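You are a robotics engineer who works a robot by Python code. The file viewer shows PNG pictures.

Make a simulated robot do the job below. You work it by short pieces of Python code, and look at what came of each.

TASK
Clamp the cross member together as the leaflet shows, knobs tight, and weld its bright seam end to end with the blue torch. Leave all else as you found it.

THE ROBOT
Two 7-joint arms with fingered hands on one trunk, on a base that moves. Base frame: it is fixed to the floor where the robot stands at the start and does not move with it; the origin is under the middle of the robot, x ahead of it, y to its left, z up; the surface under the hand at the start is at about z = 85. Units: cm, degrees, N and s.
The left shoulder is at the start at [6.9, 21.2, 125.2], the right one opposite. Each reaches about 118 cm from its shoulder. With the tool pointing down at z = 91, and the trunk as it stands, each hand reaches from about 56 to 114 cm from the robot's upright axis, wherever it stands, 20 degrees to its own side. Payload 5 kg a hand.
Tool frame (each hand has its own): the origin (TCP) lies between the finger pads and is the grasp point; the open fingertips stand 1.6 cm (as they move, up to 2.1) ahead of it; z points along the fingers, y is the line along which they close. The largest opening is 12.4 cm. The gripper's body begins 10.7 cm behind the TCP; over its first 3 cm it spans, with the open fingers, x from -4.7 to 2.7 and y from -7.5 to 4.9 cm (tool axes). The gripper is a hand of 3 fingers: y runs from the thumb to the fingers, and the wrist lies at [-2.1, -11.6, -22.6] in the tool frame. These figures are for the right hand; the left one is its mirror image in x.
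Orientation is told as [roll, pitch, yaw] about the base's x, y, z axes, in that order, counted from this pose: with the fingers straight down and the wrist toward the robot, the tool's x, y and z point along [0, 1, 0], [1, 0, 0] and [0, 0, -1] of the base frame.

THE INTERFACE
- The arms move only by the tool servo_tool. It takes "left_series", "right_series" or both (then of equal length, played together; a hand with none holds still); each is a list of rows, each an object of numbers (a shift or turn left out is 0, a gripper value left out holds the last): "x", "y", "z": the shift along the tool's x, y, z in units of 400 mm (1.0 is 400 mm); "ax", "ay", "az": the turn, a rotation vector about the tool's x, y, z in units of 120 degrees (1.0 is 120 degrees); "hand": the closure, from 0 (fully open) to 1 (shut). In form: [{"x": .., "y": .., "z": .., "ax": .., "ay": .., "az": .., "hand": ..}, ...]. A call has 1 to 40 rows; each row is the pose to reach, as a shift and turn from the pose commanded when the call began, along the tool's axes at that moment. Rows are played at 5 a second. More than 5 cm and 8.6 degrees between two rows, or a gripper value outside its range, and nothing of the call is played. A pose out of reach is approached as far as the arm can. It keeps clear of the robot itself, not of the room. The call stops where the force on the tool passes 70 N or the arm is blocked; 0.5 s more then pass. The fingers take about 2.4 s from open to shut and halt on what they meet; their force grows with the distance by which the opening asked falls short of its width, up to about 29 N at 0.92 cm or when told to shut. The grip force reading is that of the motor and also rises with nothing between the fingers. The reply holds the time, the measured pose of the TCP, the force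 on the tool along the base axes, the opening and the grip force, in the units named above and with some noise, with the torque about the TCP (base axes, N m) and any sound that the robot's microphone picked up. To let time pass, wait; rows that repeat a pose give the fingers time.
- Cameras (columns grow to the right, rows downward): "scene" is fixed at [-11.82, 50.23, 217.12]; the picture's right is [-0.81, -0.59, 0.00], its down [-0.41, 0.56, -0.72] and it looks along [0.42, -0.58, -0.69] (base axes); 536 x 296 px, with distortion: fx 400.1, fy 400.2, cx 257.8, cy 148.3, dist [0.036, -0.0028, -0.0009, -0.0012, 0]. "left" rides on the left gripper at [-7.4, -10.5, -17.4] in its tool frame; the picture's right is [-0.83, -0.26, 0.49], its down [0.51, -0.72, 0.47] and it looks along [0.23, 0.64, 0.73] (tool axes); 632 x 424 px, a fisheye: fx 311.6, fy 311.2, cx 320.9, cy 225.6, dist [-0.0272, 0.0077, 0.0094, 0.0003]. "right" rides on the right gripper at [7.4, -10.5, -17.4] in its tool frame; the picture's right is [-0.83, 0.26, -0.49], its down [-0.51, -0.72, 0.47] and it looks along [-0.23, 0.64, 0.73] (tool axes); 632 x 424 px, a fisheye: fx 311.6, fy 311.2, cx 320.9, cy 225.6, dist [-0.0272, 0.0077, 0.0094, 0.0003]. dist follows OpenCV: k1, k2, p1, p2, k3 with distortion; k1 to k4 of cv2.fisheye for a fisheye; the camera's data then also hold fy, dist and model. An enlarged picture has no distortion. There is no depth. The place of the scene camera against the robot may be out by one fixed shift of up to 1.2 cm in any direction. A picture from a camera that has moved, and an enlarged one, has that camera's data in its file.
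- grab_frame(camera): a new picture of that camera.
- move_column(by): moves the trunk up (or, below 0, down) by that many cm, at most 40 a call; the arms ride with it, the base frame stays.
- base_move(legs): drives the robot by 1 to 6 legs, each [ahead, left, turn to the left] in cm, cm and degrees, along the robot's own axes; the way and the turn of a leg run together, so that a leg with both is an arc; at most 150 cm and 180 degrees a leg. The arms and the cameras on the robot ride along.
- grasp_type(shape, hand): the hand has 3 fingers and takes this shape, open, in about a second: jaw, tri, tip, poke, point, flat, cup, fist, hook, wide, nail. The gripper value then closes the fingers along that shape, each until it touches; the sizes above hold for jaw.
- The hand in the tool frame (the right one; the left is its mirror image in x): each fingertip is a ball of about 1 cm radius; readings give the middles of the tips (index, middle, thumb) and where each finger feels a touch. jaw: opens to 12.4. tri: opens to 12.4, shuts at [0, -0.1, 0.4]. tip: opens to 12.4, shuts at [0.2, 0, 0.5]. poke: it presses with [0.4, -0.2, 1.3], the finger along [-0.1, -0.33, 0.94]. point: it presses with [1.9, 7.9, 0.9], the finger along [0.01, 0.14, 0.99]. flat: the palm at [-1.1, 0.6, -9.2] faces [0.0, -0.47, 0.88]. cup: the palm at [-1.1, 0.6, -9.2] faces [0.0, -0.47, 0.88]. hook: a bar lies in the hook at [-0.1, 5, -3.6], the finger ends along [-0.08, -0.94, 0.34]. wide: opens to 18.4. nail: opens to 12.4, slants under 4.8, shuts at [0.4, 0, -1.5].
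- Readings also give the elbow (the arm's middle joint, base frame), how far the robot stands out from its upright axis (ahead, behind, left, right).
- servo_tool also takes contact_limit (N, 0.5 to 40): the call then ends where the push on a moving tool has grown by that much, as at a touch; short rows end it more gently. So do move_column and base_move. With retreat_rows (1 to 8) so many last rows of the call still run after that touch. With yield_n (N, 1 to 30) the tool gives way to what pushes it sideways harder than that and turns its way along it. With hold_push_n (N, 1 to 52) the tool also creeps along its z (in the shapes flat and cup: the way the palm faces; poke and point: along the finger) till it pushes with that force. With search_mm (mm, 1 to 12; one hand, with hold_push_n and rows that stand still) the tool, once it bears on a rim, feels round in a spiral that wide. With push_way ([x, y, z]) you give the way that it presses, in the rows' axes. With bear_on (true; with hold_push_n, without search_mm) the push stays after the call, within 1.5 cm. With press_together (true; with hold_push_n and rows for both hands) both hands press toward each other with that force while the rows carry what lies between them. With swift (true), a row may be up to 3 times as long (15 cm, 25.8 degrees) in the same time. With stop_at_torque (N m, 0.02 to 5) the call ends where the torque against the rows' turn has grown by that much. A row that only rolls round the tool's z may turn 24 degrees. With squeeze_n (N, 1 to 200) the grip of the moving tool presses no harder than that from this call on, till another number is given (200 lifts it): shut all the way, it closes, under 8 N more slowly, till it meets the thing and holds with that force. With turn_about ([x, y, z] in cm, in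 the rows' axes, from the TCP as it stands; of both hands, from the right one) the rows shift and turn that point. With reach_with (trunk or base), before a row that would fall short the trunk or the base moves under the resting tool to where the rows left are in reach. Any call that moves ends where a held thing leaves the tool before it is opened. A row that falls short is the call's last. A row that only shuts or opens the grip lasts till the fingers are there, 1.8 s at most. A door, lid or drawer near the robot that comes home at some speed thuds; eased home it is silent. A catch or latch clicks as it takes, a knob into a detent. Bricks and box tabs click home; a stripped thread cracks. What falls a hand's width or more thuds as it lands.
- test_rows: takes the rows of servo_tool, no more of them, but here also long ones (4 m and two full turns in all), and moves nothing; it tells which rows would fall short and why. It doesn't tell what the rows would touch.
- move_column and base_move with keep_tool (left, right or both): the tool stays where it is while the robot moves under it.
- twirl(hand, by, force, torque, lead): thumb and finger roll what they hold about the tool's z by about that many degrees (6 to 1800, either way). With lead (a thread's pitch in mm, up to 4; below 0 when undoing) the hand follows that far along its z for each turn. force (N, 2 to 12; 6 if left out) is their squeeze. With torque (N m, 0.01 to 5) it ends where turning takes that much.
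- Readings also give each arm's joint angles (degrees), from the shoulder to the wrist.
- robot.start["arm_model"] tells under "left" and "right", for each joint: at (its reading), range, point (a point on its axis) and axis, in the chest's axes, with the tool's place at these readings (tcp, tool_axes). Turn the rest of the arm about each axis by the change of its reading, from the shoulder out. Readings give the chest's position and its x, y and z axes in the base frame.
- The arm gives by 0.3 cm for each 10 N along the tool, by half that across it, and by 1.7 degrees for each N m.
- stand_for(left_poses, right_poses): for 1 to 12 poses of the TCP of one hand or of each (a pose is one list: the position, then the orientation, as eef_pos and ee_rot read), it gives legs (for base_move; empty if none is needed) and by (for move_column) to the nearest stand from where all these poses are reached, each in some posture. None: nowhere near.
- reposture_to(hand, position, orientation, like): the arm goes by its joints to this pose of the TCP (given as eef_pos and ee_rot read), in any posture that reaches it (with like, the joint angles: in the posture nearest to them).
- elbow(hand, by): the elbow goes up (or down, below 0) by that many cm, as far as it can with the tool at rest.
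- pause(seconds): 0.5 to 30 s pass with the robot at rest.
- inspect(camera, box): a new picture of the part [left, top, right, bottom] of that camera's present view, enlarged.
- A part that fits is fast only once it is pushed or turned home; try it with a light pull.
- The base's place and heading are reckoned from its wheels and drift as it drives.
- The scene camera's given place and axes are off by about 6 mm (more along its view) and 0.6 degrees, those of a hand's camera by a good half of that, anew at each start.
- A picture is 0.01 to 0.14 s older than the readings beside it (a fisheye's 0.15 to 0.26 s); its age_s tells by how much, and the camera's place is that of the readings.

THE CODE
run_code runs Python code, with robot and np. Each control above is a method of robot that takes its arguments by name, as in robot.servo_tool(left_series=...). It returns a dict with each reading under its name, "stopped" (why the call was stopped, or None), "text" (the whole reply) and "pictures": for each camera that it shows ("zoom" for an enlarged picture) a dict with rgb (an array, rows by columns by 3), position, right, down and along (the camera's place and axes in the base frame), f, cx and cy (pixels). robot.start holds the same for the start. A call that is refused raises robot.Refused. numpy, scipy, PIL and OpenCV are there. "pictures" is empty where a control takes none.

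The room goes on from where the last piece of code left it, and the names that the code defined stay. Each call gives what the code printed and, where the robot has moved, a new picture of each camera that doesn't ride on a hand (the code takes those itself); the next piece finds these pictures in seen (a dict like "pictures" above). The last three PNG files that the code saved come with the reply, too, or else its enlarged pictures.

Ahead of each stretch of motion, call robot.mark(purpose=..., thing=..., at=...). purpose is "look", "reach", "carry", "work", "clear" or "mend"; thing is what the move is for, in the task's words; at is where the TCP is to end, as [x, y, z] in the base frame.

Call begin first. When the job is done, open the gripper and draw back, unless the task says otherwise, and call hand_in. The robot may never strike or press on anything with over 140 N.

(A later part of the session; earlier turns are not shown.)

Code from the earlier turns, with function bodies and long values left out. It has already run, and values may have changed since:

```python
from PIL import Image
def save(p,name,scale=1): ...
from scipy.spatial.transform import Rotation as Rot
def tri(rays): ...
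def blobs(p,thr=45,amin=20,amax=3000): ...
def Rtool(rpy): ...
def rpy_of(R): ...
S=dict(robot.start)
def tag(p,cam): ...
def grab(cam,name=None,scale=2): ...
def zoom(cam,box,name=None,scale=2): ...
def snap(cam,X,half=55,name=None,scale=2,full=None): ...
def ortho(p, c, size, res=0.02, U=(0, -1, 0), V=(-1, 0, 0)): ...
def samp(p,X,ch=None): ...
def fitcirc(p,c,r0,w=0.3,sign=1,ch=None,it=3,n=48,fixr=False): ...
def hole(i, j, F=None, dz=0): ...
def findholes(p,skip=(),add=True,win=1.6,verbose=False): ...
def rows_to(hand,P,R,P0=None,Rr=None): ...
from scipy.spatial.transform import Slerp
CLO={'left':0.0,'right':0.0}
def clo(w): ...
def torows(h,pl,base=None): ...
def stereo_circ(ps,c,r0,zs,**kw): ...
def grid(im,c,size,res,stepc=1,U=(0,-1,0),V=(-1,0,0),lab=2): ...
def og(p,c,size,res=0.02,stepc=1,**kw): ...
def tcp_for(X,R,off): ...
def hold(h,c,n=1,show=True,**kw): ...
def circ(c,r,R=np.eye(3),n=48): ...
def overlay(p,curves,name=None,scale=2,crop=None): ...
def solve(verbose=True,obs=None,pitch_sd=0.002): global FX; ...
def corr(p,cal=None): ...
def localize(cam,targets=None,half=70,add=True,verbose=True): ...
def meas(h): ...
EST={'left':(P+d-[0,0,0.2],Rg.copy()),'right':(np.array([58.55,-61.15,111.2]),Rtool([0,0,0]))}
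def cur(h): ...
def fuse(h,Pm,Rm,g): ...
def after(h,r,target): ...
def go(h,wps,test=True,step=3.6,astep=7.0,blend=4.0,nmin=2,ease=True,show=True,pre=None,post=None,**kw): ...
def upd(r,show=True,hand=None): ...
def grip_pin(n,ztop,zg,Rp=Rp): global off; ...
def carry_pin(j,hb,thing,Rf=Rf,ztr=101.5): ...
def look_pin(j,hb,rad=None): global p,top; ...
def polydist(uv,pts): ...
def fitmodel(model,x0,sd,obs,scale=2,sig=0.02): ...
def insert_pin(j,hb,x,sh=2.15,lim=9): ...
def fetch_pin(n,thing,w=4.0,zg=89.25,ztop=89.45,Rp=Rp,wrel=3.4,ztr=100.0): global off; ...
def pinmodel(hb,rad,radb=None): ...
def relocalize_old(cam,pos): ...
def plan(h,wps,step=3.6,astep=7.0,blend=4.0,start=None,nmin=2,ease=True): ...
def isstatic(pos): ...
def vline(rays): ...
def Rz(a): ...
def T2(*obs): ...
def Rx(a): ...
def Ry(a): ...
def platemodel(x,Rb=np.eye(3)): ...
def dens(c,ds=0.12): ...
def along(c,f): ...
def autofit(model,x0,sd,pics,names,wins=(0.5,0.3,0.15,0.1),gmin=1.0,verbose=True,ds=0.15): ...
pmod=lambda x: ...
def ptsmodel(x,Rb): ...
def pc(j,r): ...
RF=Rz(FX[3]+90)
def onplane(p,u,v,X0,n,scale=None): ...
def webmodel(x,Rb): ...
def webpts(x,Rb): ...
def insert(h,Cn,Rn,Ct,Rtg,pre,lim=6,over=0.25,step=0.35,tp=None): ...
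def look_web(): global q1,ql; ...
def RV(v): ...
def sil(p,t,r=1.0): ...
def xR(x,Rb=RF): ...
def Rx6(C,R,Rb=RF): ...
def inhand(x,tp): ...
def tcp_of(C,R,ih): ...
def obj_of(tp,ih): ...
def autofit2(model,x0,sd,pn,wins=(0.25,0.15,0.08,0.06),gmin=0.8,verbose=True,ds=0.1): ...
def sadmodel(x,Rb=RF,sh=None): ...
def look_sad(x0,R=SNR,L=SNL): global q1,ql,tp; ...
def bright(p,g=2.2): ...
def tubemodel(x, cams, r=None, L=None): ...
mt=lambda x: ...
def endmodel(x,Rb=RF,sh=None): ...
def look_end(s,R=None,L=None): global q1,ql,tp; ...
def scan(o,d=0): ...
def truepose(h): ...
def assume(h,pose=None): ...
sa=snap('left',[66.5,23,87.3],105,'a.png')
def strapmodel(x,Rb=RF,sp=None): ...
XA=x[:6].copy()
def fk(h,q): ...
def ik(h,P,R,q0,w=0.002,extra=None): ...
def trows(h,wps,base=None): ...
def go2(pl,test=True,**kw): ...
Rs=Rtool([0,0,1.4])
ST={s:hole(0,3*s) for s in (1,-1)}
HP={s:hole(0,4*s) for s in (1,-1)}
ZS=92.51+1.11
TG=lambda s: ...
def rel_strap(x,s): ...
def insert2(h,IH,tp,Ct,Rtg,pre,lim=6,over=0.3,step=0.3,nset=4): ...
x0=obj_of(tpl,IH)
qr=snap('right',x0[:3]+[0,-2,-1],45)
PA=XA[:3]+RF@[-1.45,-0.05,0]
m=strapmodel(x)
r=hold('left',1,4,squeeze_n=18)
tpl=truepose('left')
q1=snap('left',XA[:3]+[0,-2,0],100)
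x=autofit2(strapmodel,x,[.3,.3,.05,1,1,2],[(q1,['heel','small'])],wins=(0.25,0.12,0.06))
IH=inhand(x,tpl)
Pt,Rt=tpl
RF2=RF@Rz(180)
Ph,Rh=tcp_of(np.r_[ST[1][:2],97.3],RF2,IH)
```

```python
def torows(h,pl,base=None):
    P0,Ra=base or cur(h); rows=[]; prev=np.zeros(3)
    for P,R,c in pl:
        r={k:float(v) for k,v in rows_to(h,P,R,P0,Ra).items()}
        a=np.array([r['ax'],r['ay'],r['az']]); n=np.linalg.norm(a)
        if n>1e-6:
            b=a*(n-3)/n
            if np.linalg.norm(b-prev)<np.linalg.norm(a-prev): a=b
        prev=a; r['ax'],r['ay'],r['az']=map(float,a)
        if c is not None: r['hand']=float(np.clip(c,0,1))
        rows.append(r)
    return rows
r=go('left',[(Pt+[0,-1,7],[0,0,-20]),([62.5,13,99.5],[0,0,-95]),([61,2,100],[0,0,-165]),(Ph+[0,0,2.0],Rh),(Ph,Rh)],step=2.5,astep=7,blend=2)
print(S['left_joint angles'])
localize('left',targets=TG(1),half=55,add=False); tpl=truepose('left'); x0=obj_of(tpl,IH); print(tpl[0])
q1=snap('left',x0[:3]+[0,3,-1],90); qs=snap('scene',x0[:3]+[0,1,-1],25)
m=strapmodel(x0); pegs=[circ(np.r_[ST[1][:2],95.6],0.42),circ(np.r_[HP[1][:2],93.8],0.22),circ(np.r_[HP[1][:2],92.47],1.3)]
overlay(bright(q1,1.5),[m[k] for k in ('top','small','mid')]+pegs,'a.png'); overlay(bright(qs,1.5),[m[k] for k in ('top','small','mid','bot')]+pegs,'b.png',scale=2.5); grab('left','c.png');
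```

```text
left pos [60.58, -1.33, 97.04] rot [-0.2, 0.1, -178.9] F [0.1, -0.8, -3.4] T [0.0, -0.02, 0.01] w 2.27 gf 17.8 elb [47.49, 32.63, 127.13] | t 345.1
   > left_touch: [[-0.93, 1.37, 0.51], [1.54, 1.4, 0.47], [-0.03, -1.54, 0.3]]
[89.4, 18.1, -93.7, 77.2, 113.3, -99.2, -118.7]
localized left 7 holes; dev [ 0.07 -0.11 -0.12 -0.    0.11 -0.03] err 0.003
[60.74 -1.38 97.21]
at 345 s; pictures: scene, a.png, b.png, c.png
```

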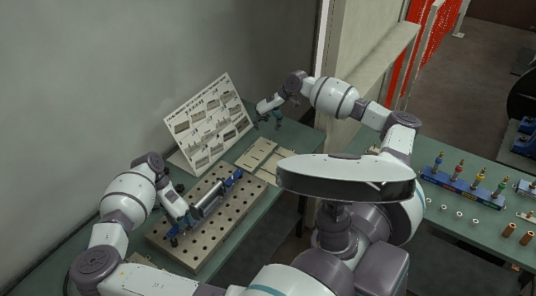

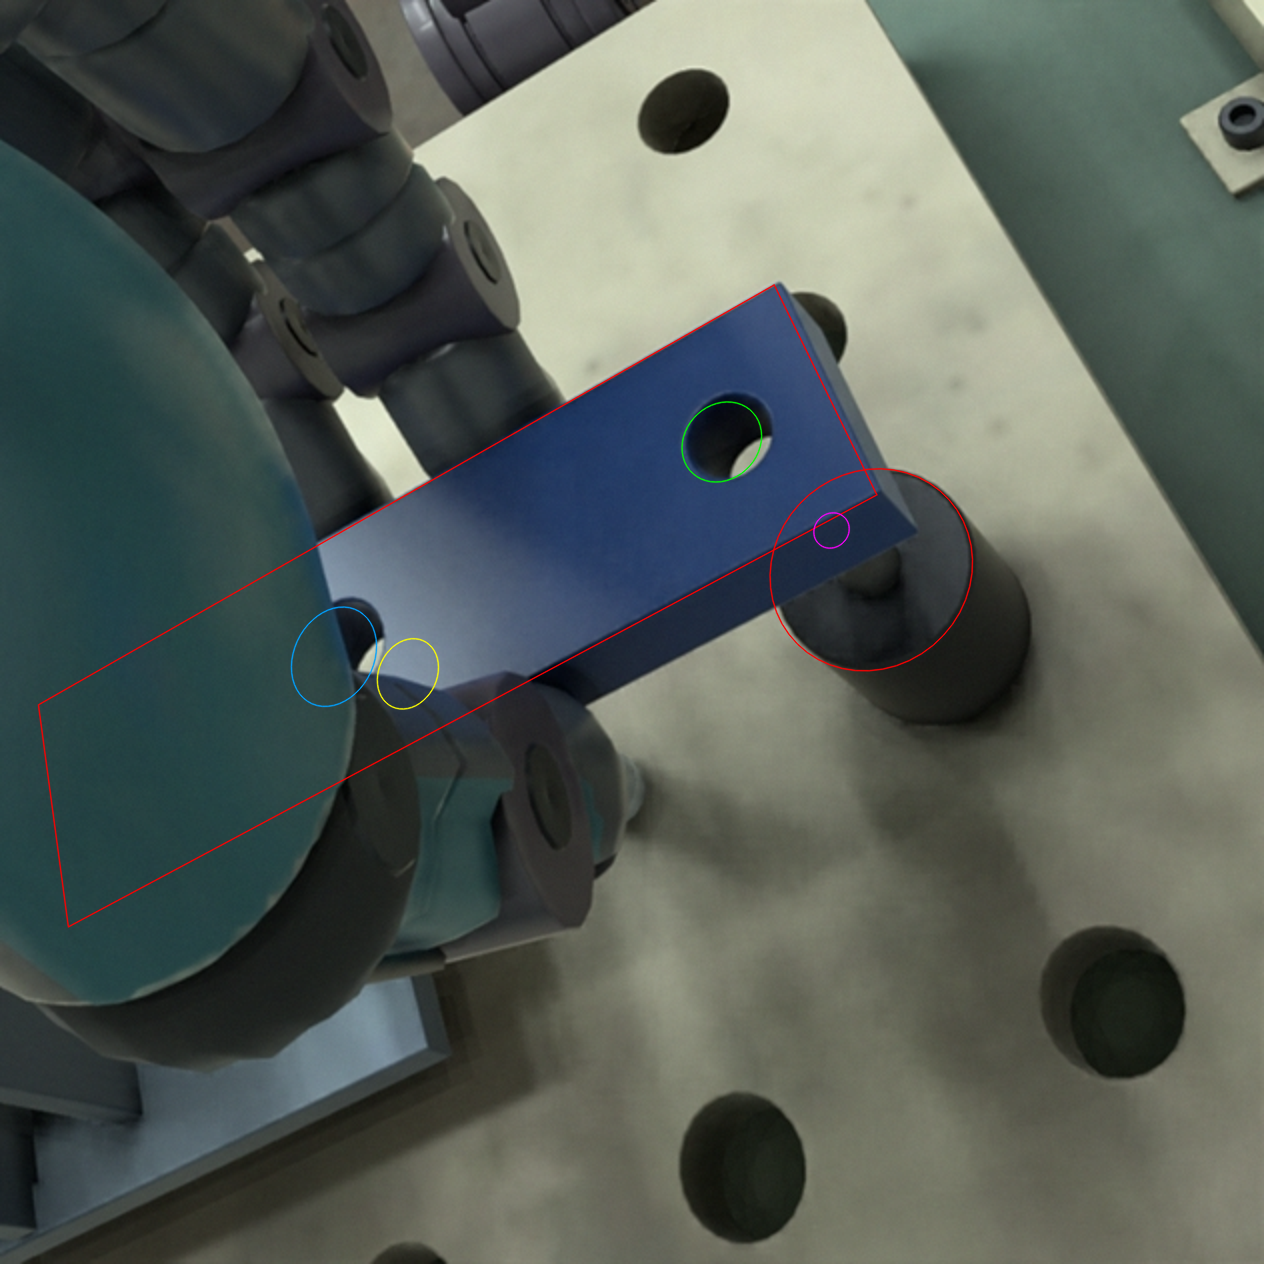

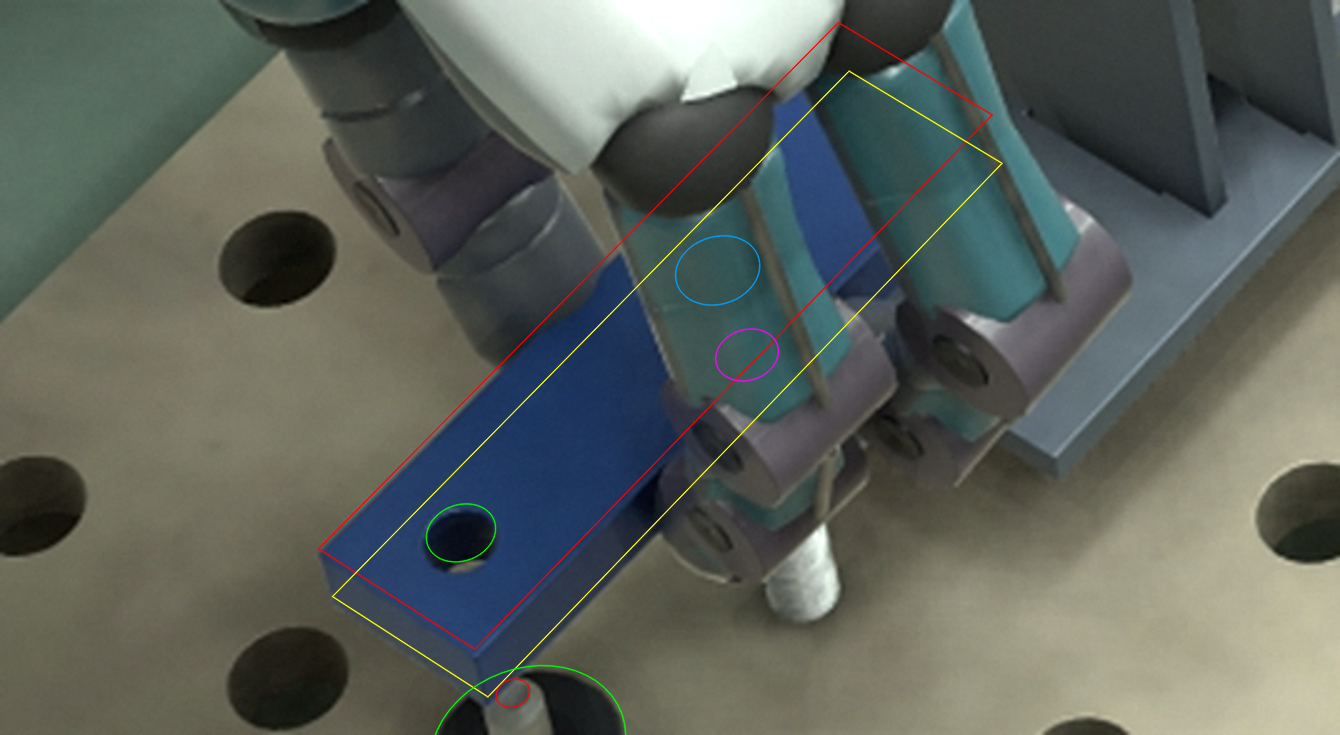

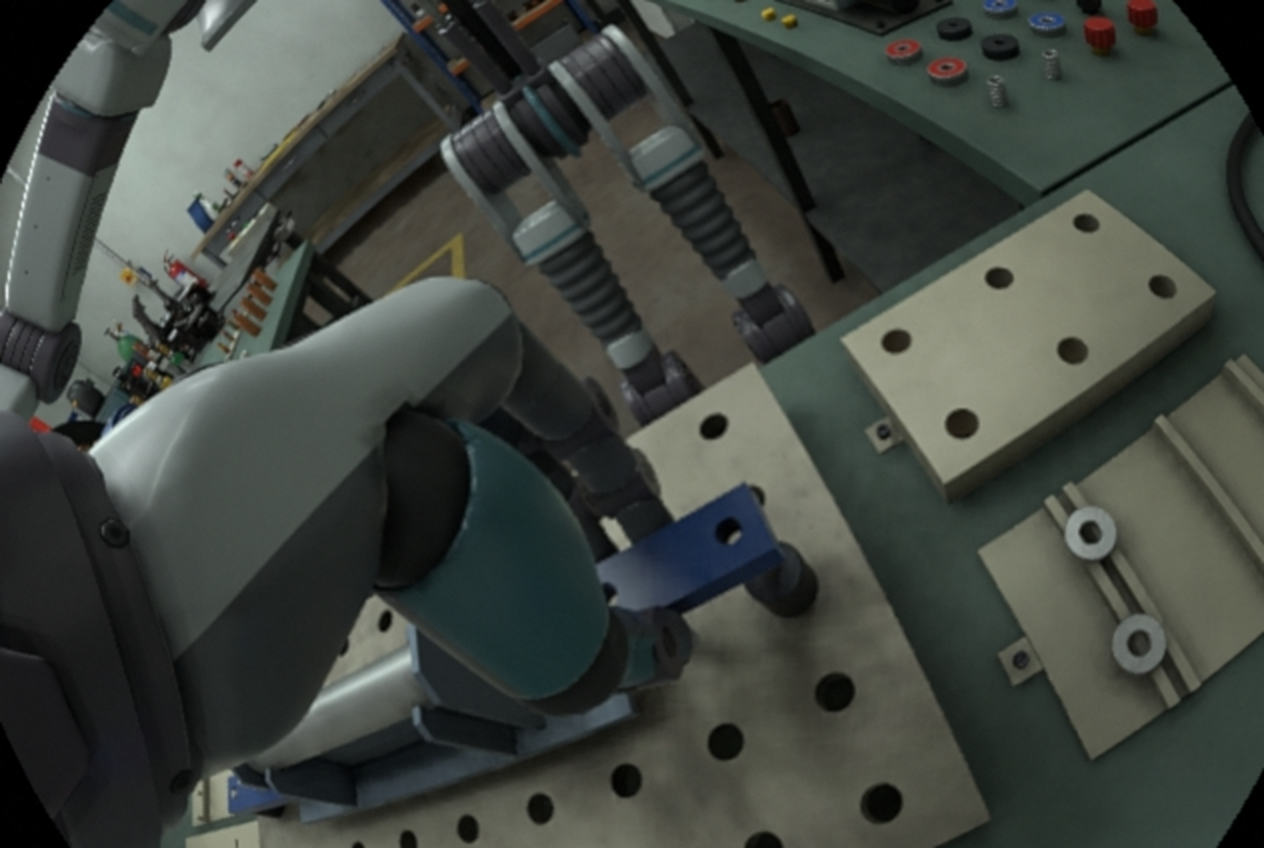

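```python
ob=[(q1,n,[p]) for n,p in dict(hb=(779,283),hf=(880,490),hf0=(917,531),cs=(729,436)).items()]+[(qs,n,[p]) for n,p in dict(hf=(320,553),hb=(477,655),hb0=(489,703),cs=(460,541)).items()]
ob+=[(q1,'top',[(320,541),(450,469),(600,385),(450,686),(640,606),(760,549)]),(q1,'mid',[(355,597),(384,630)])]
sm2=lambda x:strapmodel(x,RF2); C0,R0_=xR(x0); xx=Rx6(C0,R0_,RF2)
ob[-2]=(q1,'top',[(320,541),(450,469),(600,385),(640,606),(760,549)])
xx=fitmodel(sm2,xx,[.3,.3,.1,2,1.5,2],ob); x=Rx6(*xR(xx,RF2)); rel_strap(x,1); print(xx[3:])
m=strapmodel(x); overlay(bright(q1,1.5),[m[k] for k in ('top','small','mid')]+pegs,'c.png')
IH=inhand(x,tpl)
if np.abs(xx[:2]-ST[1][:2]).max()<0.5 and np.abs(xx[3:]).max()<3:
    r,Pf,Rf=insert2('left',IH,tpl,np.r_[ST[1][:2],ZS],RF2,pre=3.3,lim=7,step=0.3)
    localize('left',targets=TG(1),half=55,add=False); tpl=truepose('left'); x0=obj_of(tpl,IH); rel_strap(x0,1)
    q1=snap('left',x0[:3]+[0,3,-0.5],90); qs=snap('scene',x0[:3]+[0,1,-1],25,'b.png',2.5)
    m=sm2(np.r_[ST[1][:2],ZS,0,0,0]); overlay(bright(q1,1.5),[m[k] for k in ('top','small','mid')],'a.png')
```

```text
fit [60.72 -2.69 97.18  0.21 -1.7  -0.24] +- [0.02 0.01 0.03 0.34 0.47 0.21] res [0.02, 0.02, 0.02, 0.04, 0.01, 0.05, 0.04, 0.03, 0.07, 0.04]
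mid-stud [-0.01 -0.21  0.48] small-heel [-0.01 -0.23  2.29] rot [ -2.67  -0.33 179.74]
[ 0.21 -1.7  -0.24]
shift [-0.19  0.01 -0.26] turn [-0.21  1.7   0.24]
left pos [60.49, -1.33, 93.66] rot [0.3, -1.4, -178.7] F [-0.1, 0.5, 4.1] T [-0.02, 0.04, -0.03] w 2.16 gf 17.8 elb [47.06, 31.69, 125.47] | t 348.5
   > left_touch: [[-0.69, 1.28, 0.52], [1.48, 1.28, 0.49], [-0.05, -1.48, 0.34]]
short by [-0.07  0.04  0.02]
localized left 8 holes; dev [-0.02 -0.14 -0.12 -0.06  0.01 -0.01] err 0.004
mid-stud [ 0.03 -0.05 -3.  ] small-heel [ 0.03 -0.06 -1.22] rot [ -0.23   0.36 179.94]
at 349 s; pictures: scene, c.png, b.png, a.png
```

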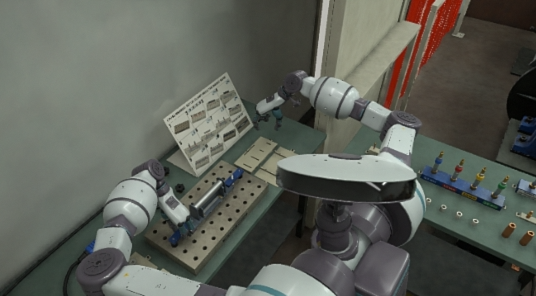

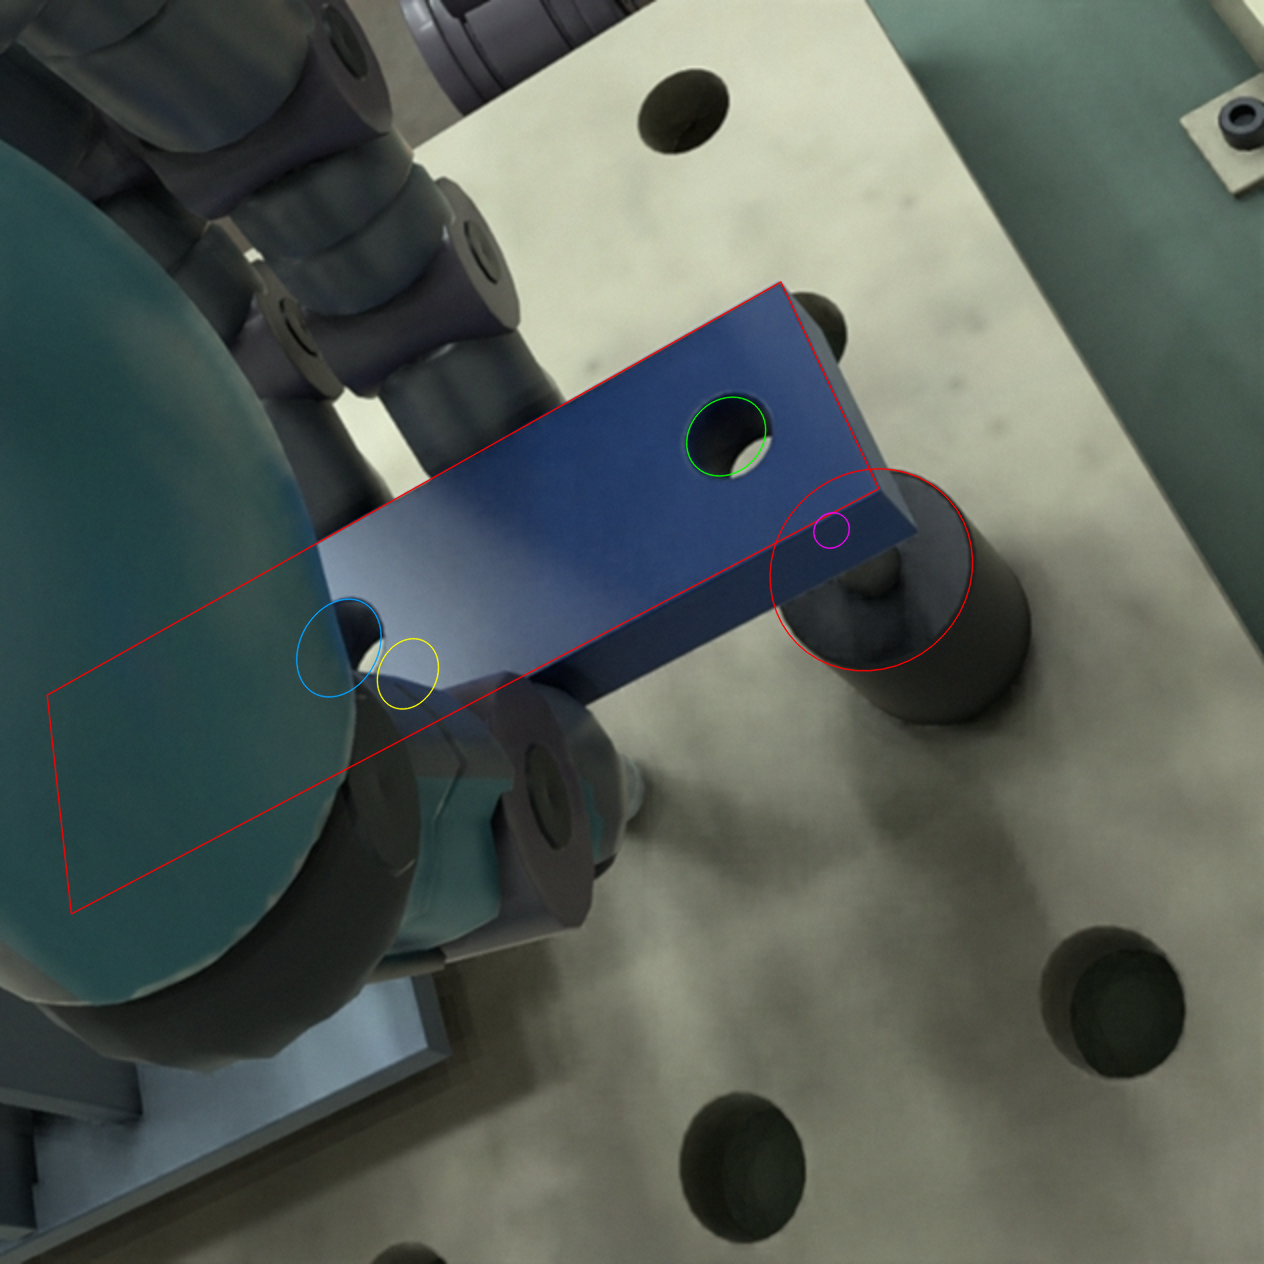

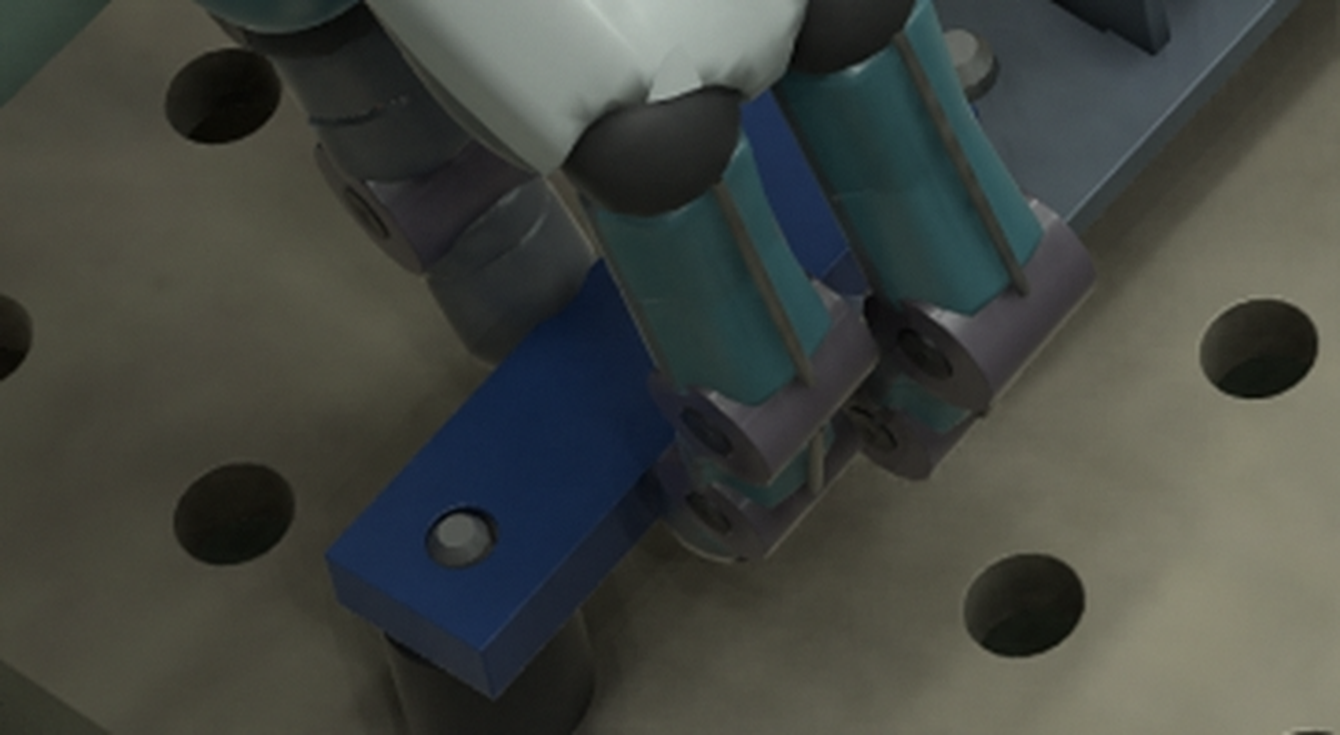

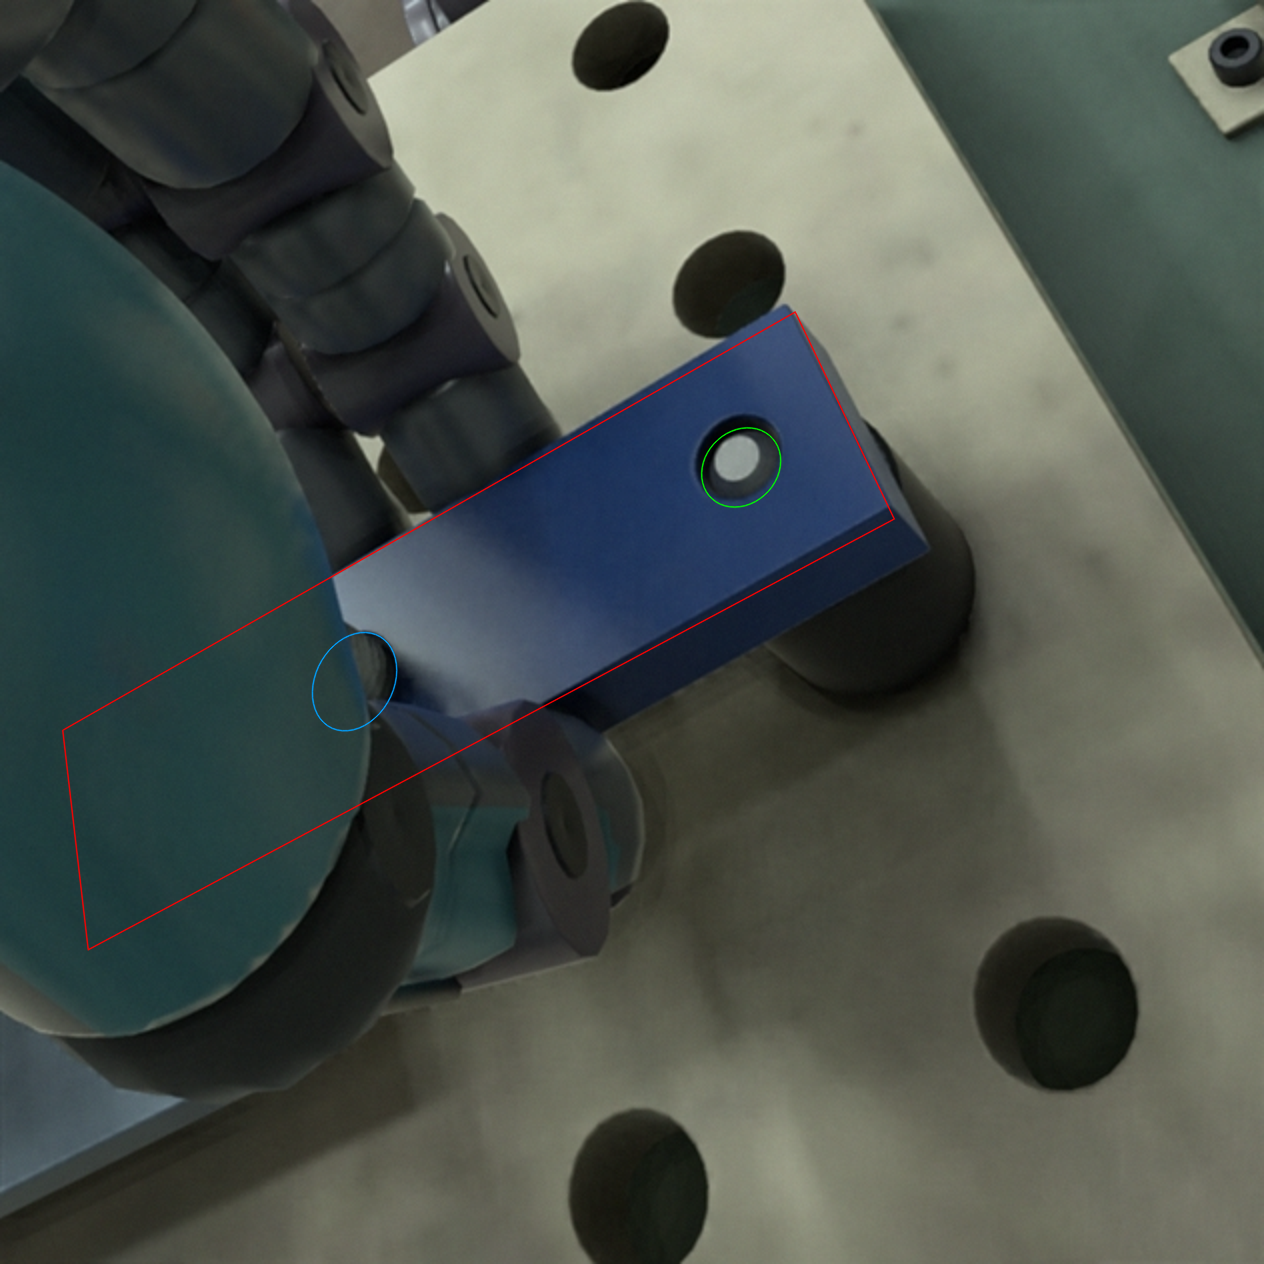

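```python
wa=snap('left',[66.8,15.4,86.4],80,'a.png')
Wc=[np.array([64.01,15.8,86.62]),np.array([69.6,15.09,86.62])]
for w in Wc:
    for p in (wa,sa):
        print(fitcirc(corr(p),w,0.55,0.2,sign=0),fitcirc(corr(p),w,1.35,0.25,sign=0))
Image.fromarray(og(sa,[66.8,15.4,86.25],(12,7),0.01)).save('b.png')
save(snap('right',[66.8,15.4,86.4],20),'c.png',2)
```

```text
(array([64.07, 15.82, 86.62]), np.float64(0.6122486432083885), np.float64(0.005272303708102)) (array([64.07, 15.81, 86.62]), np.float64(1.260652464111848), np.float64(0.004676409736355525))
(array([64.09, 15.81, 86.62]), np.float64(0.6092952583656008), np.float64(0.006445567750285763)) (array([64.09, 15.81, 86.62]), np.float64(1.2635360893084089), np.float64(0.009494309595062811))
(array([69.65, 15.05, 86.62]), np.float64(0.5678595095063771), np.float64(0.022867590997457665)) (array([69.63, 15.11, 86.62]), np.float64(1.2606374350602563), np.float64(0.004056897489237099))
(array([69.59, 15.13, 86.62]), np.float64(0.5557483262472437), np.float64(0.018825305463622155)) (array([69.64, 15.11, 86.62]), np.float64(1.255246795989719), np.float64(0.01267442933372287))
at 349 s; pictures: a.png, b.png, c.png
```

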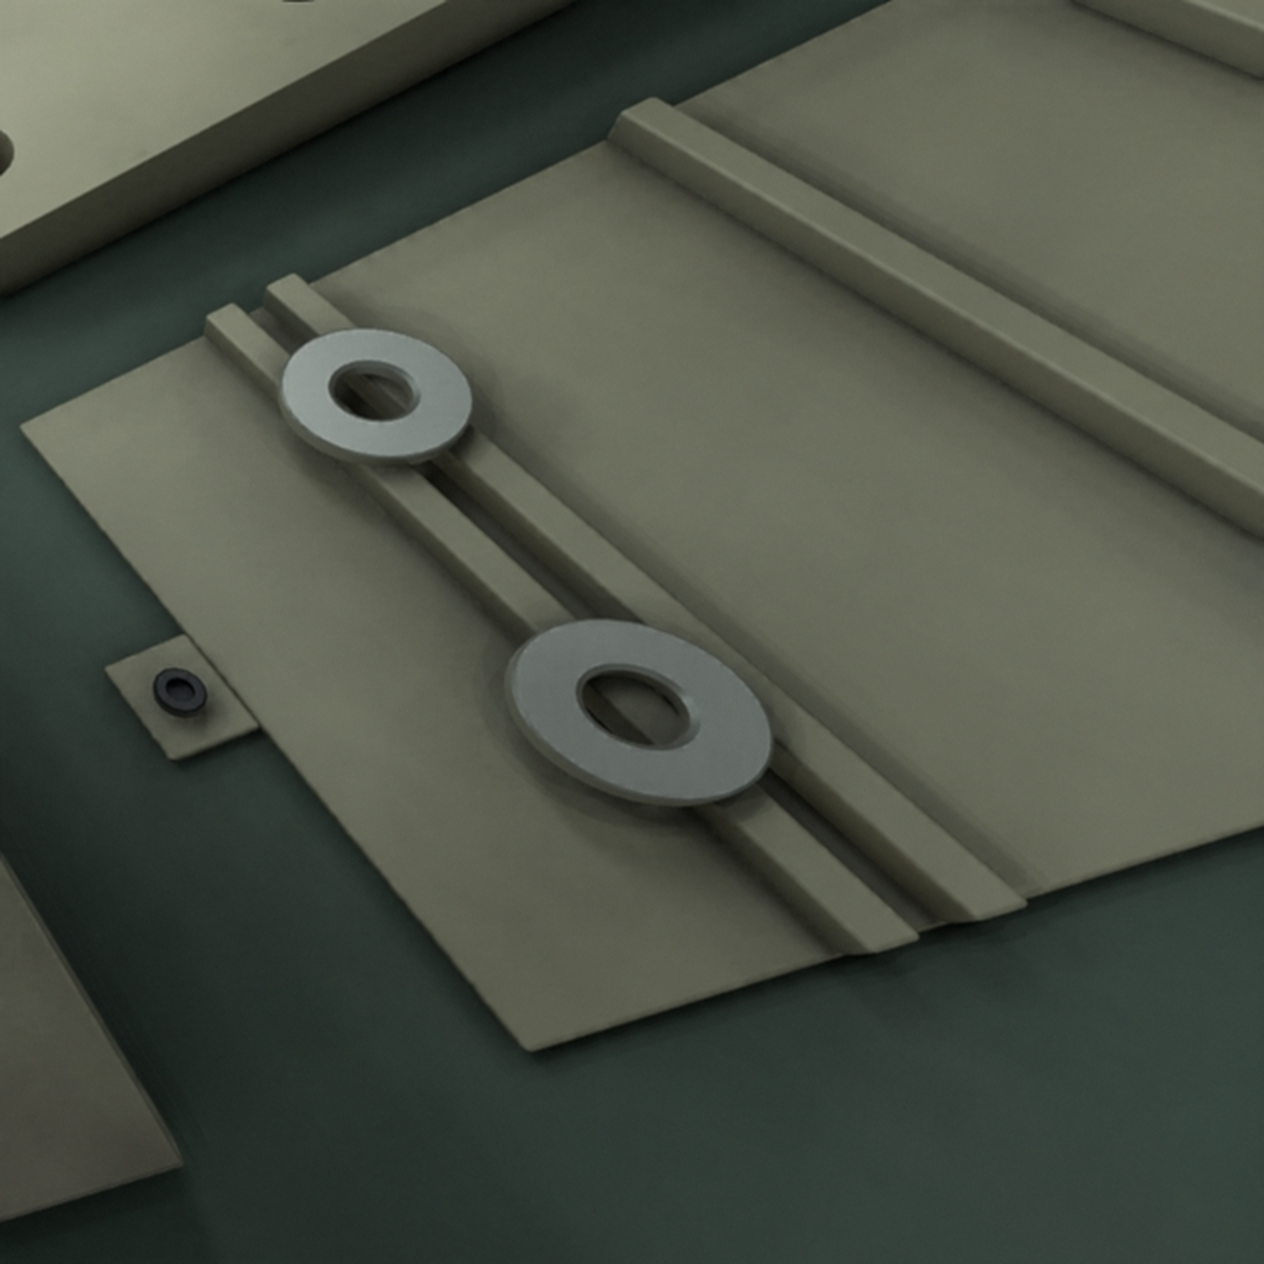

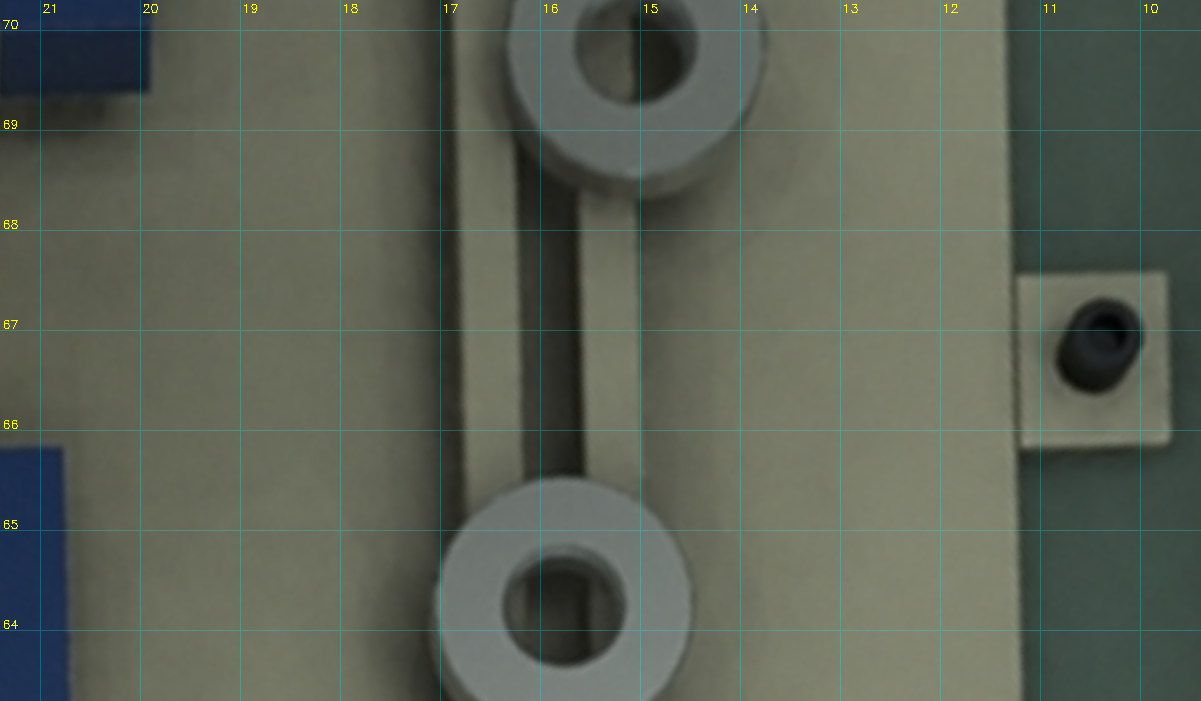

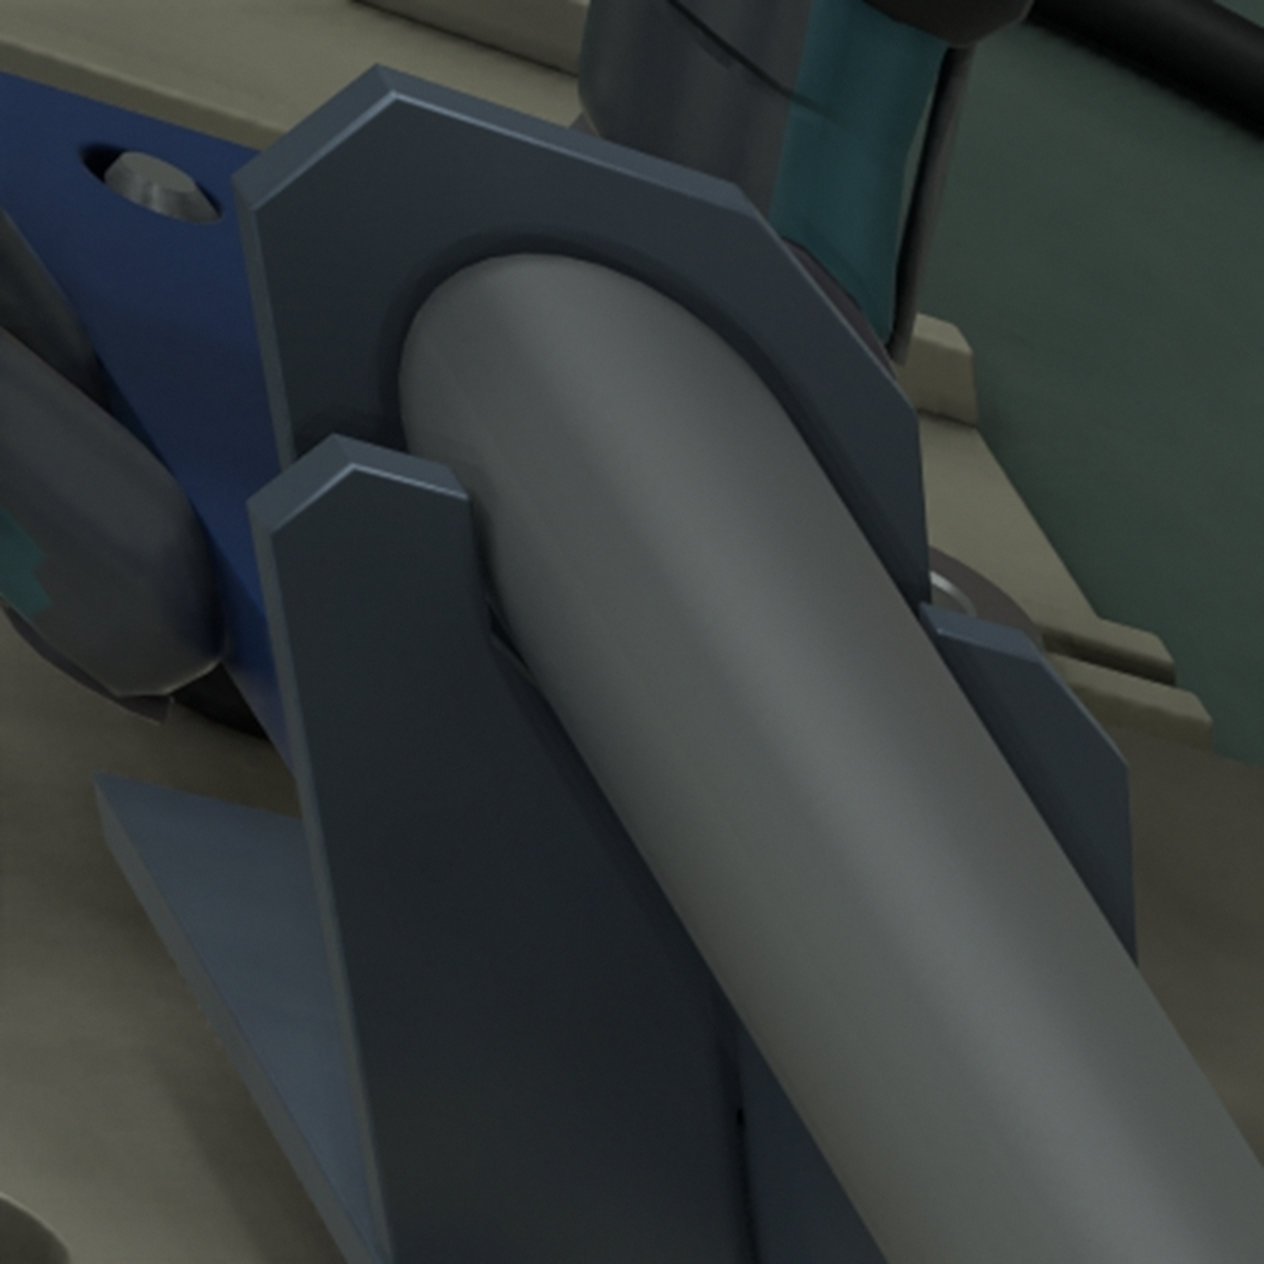

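```python
print('tray',T2((wa,22,427),(sa,1049,246)),T2((wa,532,1050),(sa,657,91)),'rail',T2((wa,233,304),(sa,967,391)),T2((wa,1027,903),(sa,542,251)))
W1=np.array([64.08,15.81,86.62]); W2=np.array([69.63,15.11,86.62])
EST['left']=(tpl[0]-[0,0,0.1],tpl[1]); Pt,Rt=tpl
robot.mark(purpose='clear',thing='second strap',at=[60.6,-1,98.5])
r=go('left',[(Pt+[0,0,4.2],Rt,clo(4.6))],pre=[clo(4.2)]*2,step=2.4,ease=False)
Rw=Rtool([0,0,-88.6])
robot.mark(purpose='reach',thing='first washer',at=[64.08,15.85,86.95])
r=go('left',[([61.5,5,98.8],[0,0,-150],clo(6.5)),([63.5,14,96],[0,0,-100],clo(10)),(W1+[0,0.05,6],Rw,clo(11))],step=3.0)
r=upd(robot.grasp_type(shape='tip',hand='left'),hand='left'); CLO['left']=0.0
localize('left',add=False); tpl=truepose('left'); print(tpl[0],rpy_of(tpl[1]),S['left_fingertips'])
q1=snap('left',W1,70); print(fitcirc(corr(q1),W1,1.26,0.3,sign=0)); overlay(q1,[circ(W1,1.26),circ(W2,1.26)],'a.png'); snap('scene',np.r_[ST[1][:2],93],25,'b.png',2.5);
```

```text
tray (array([61.47, 10.87, 85.2 ]), np.float64(0.03)) (array([72.96, 11.19, 85.18]), np.float64(0.04)) rail (array([61.3 , 15.13, 86.31]), np.float64(0.22)) (array([72.8 , 16.85, 86.17]), np.float64(0.03))
left pos [60.42, -1.21, 97.59] rot [0.4, -1.4, -178.8] F [0.1, -0.5, 0.0] T [-0.03, 0.01, 0.01] w 4.5 gf 0.0 elb [47.15, 32.64, 127.06] | t 351.6
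left pos [63.87, 15.85, 92.5] rot [-0.1, 0.4, -88.7] F [0.4, 0.5, 0.6] T [0.03, 0.01, 0.03] w 10.92 gf 0.1 elb [33.72, 55.52, 126.06] | t 355.4
left pos [63.87, 15.84, 92.52] rot [0.0, 0.4, -88.7] F [-0.1, -0.8, 0.3] T [-0.01, 0.0, 0.05] w 11.65 gf 0.1 elb [33.72, 55.52, 126.06] | t 356.3
localized left 8 holes; dev [ 0.11 -0.06 -0.01 -0.08  0.02 -0.03] err 0.003
[63.95 15.99 92.54] [  0.02   0.32 -88.67] [[0.03, 7.15, 0.24], [1.28, -0.44, -5.48], [-0.01, -7.25, 0.19]]
(array([63.92, 15.79, 86.62]), np.float64(1.2837715343526228), np.float64(0.008884154328212768))
at 358 s; pictures: scene, a.png, b.png
```

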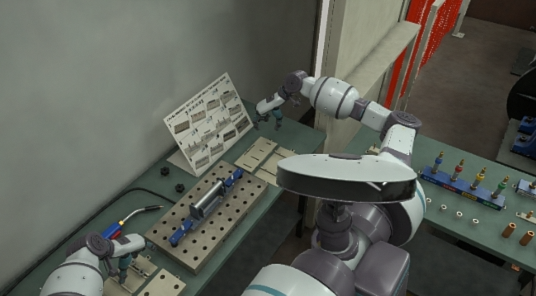

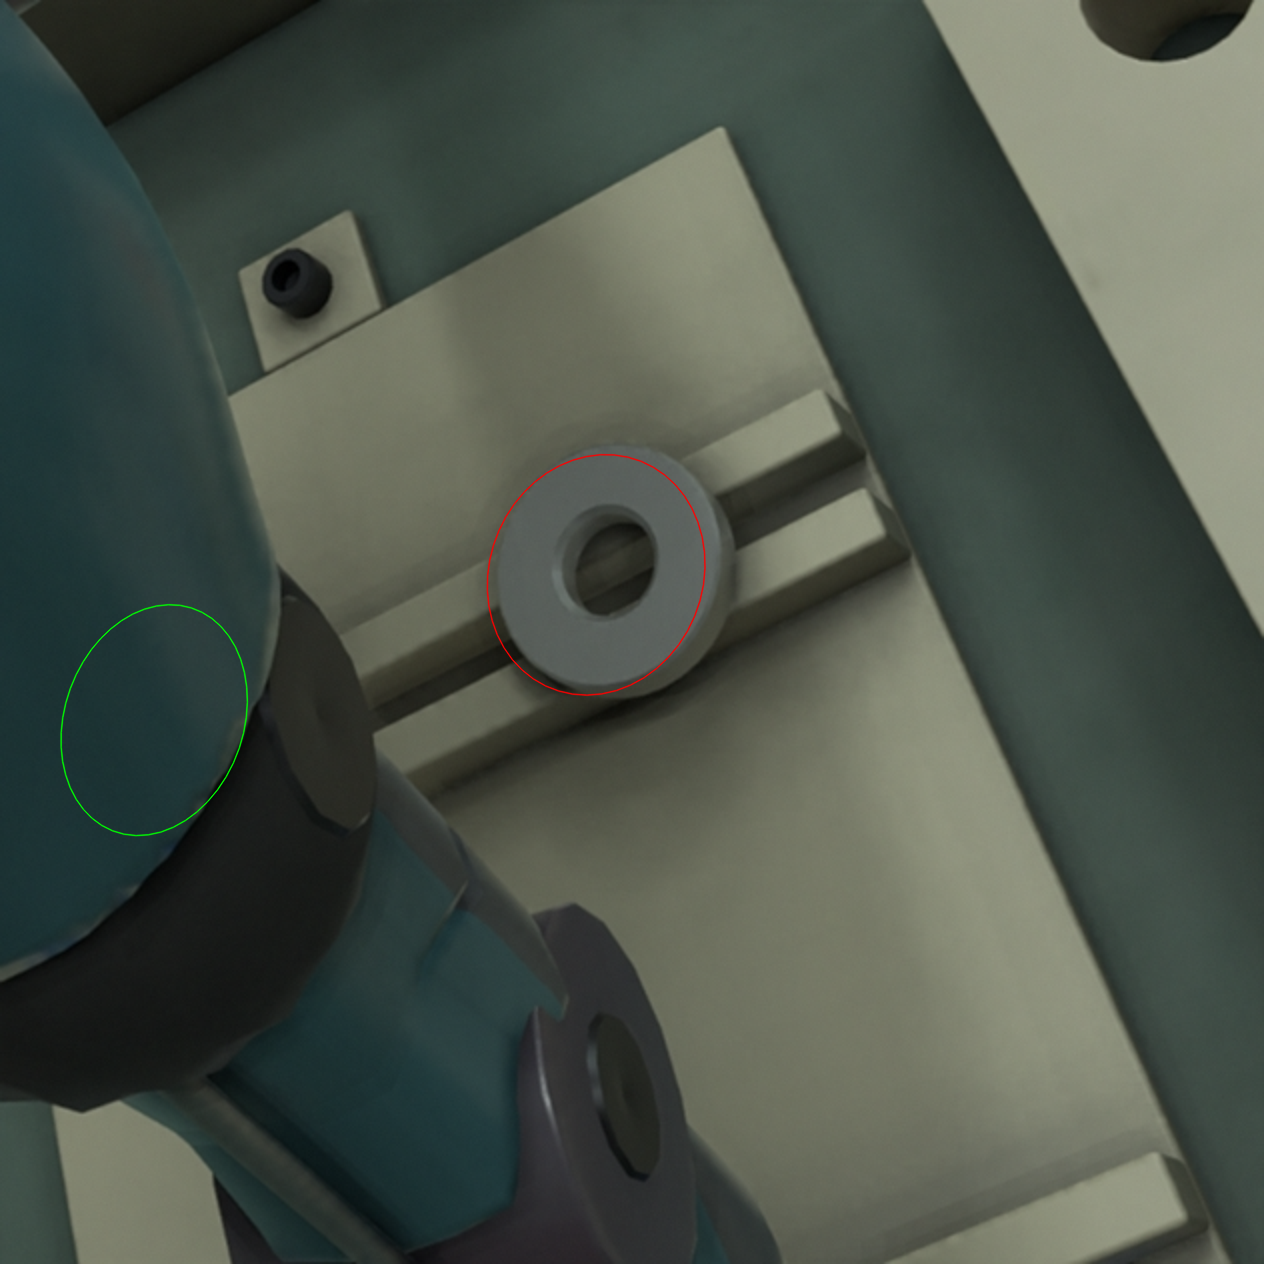

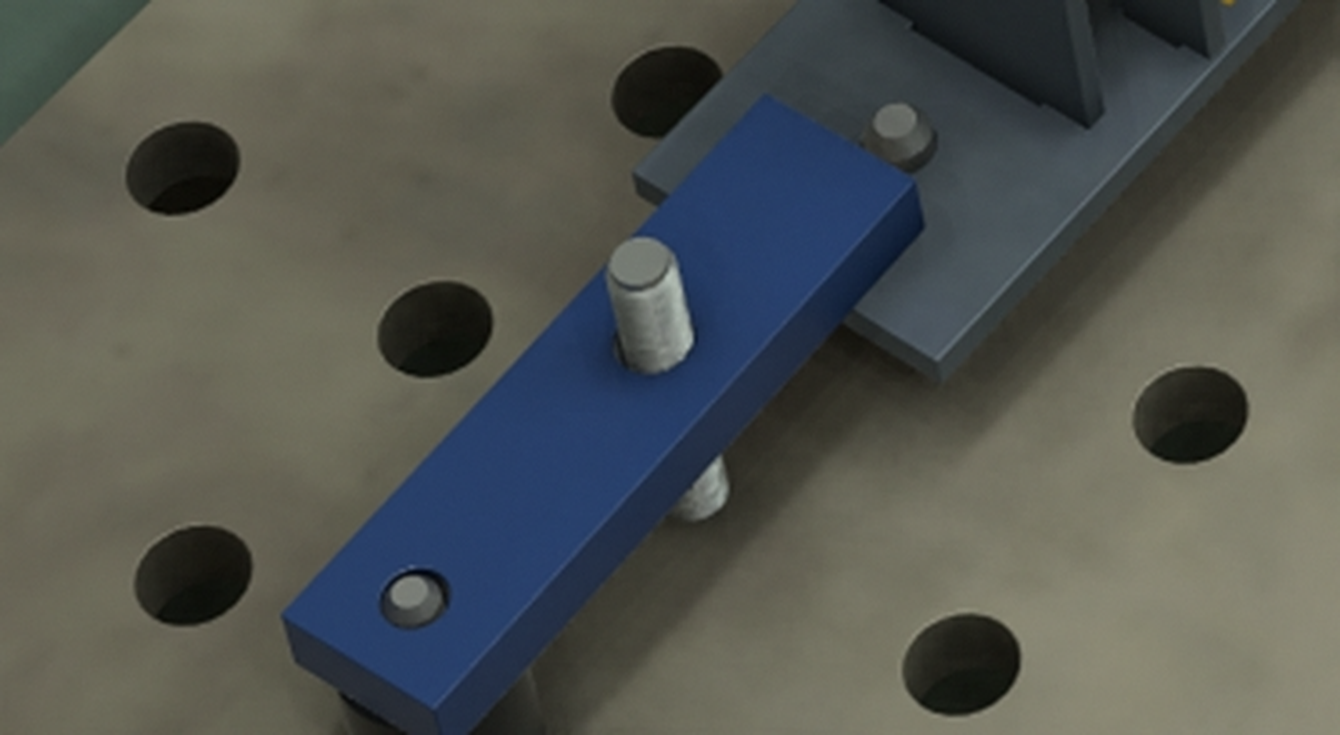

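```python
EST['left']=tpl
Pg=np.array([63.93,15.8,86.9])
r=go('left',[(Pg+[0,0,2.6],Rw,clo(4.4)),(Pg+[0,0,0.8],Rw,clo(3.7)),(Pg,Rw,clo(3.7))],step=0.8,blend=0.5,contact_limit=4)
if localize('left',add=False) is None: assume('left',(0.5*(cur('left')[0]+meas('left')[0]),meas('left')[1]))
tpl=truepose('left'); print(tpl[0],S['left_fingertips'])
q1=snap('left',W1,60); c=fitcirc(corr(q1),[63.96,15.76,86.62],0.6,0.2,sign=0); print(c, tpl[1].T@(c[0]-tpl[0])); overlay(q1,[circ(c[0],1.26),circ(c[0],0.6)],'a.png');
```

```text
left pos [63.86, 15.68, 86.99] rot [-0.3, -0.4, -88.7] F [0.4, 1.0, 2.6] T [-0.09, 0.03, -0.01] w 3.54 gf 0.2 elb [33.64, 54.64, 123.58] | t 363.6
   > left_touch: [[-0.54, 3.03, 1.72], -, -]
too few holes 3
[63.88 15.72 86.96] [[-0.06, 2.77, 0.53], [1.31, -0.4, -5.71], [-0.02, -2.99, 0.31]]
(array([64.  , 15.81, 86.62]), np.float64(0.534854972712488), np.float64(0.0020503390534274968)) [ 0.11 -0.09  0.34]
at 364 s; pictures: scene, a.png
```

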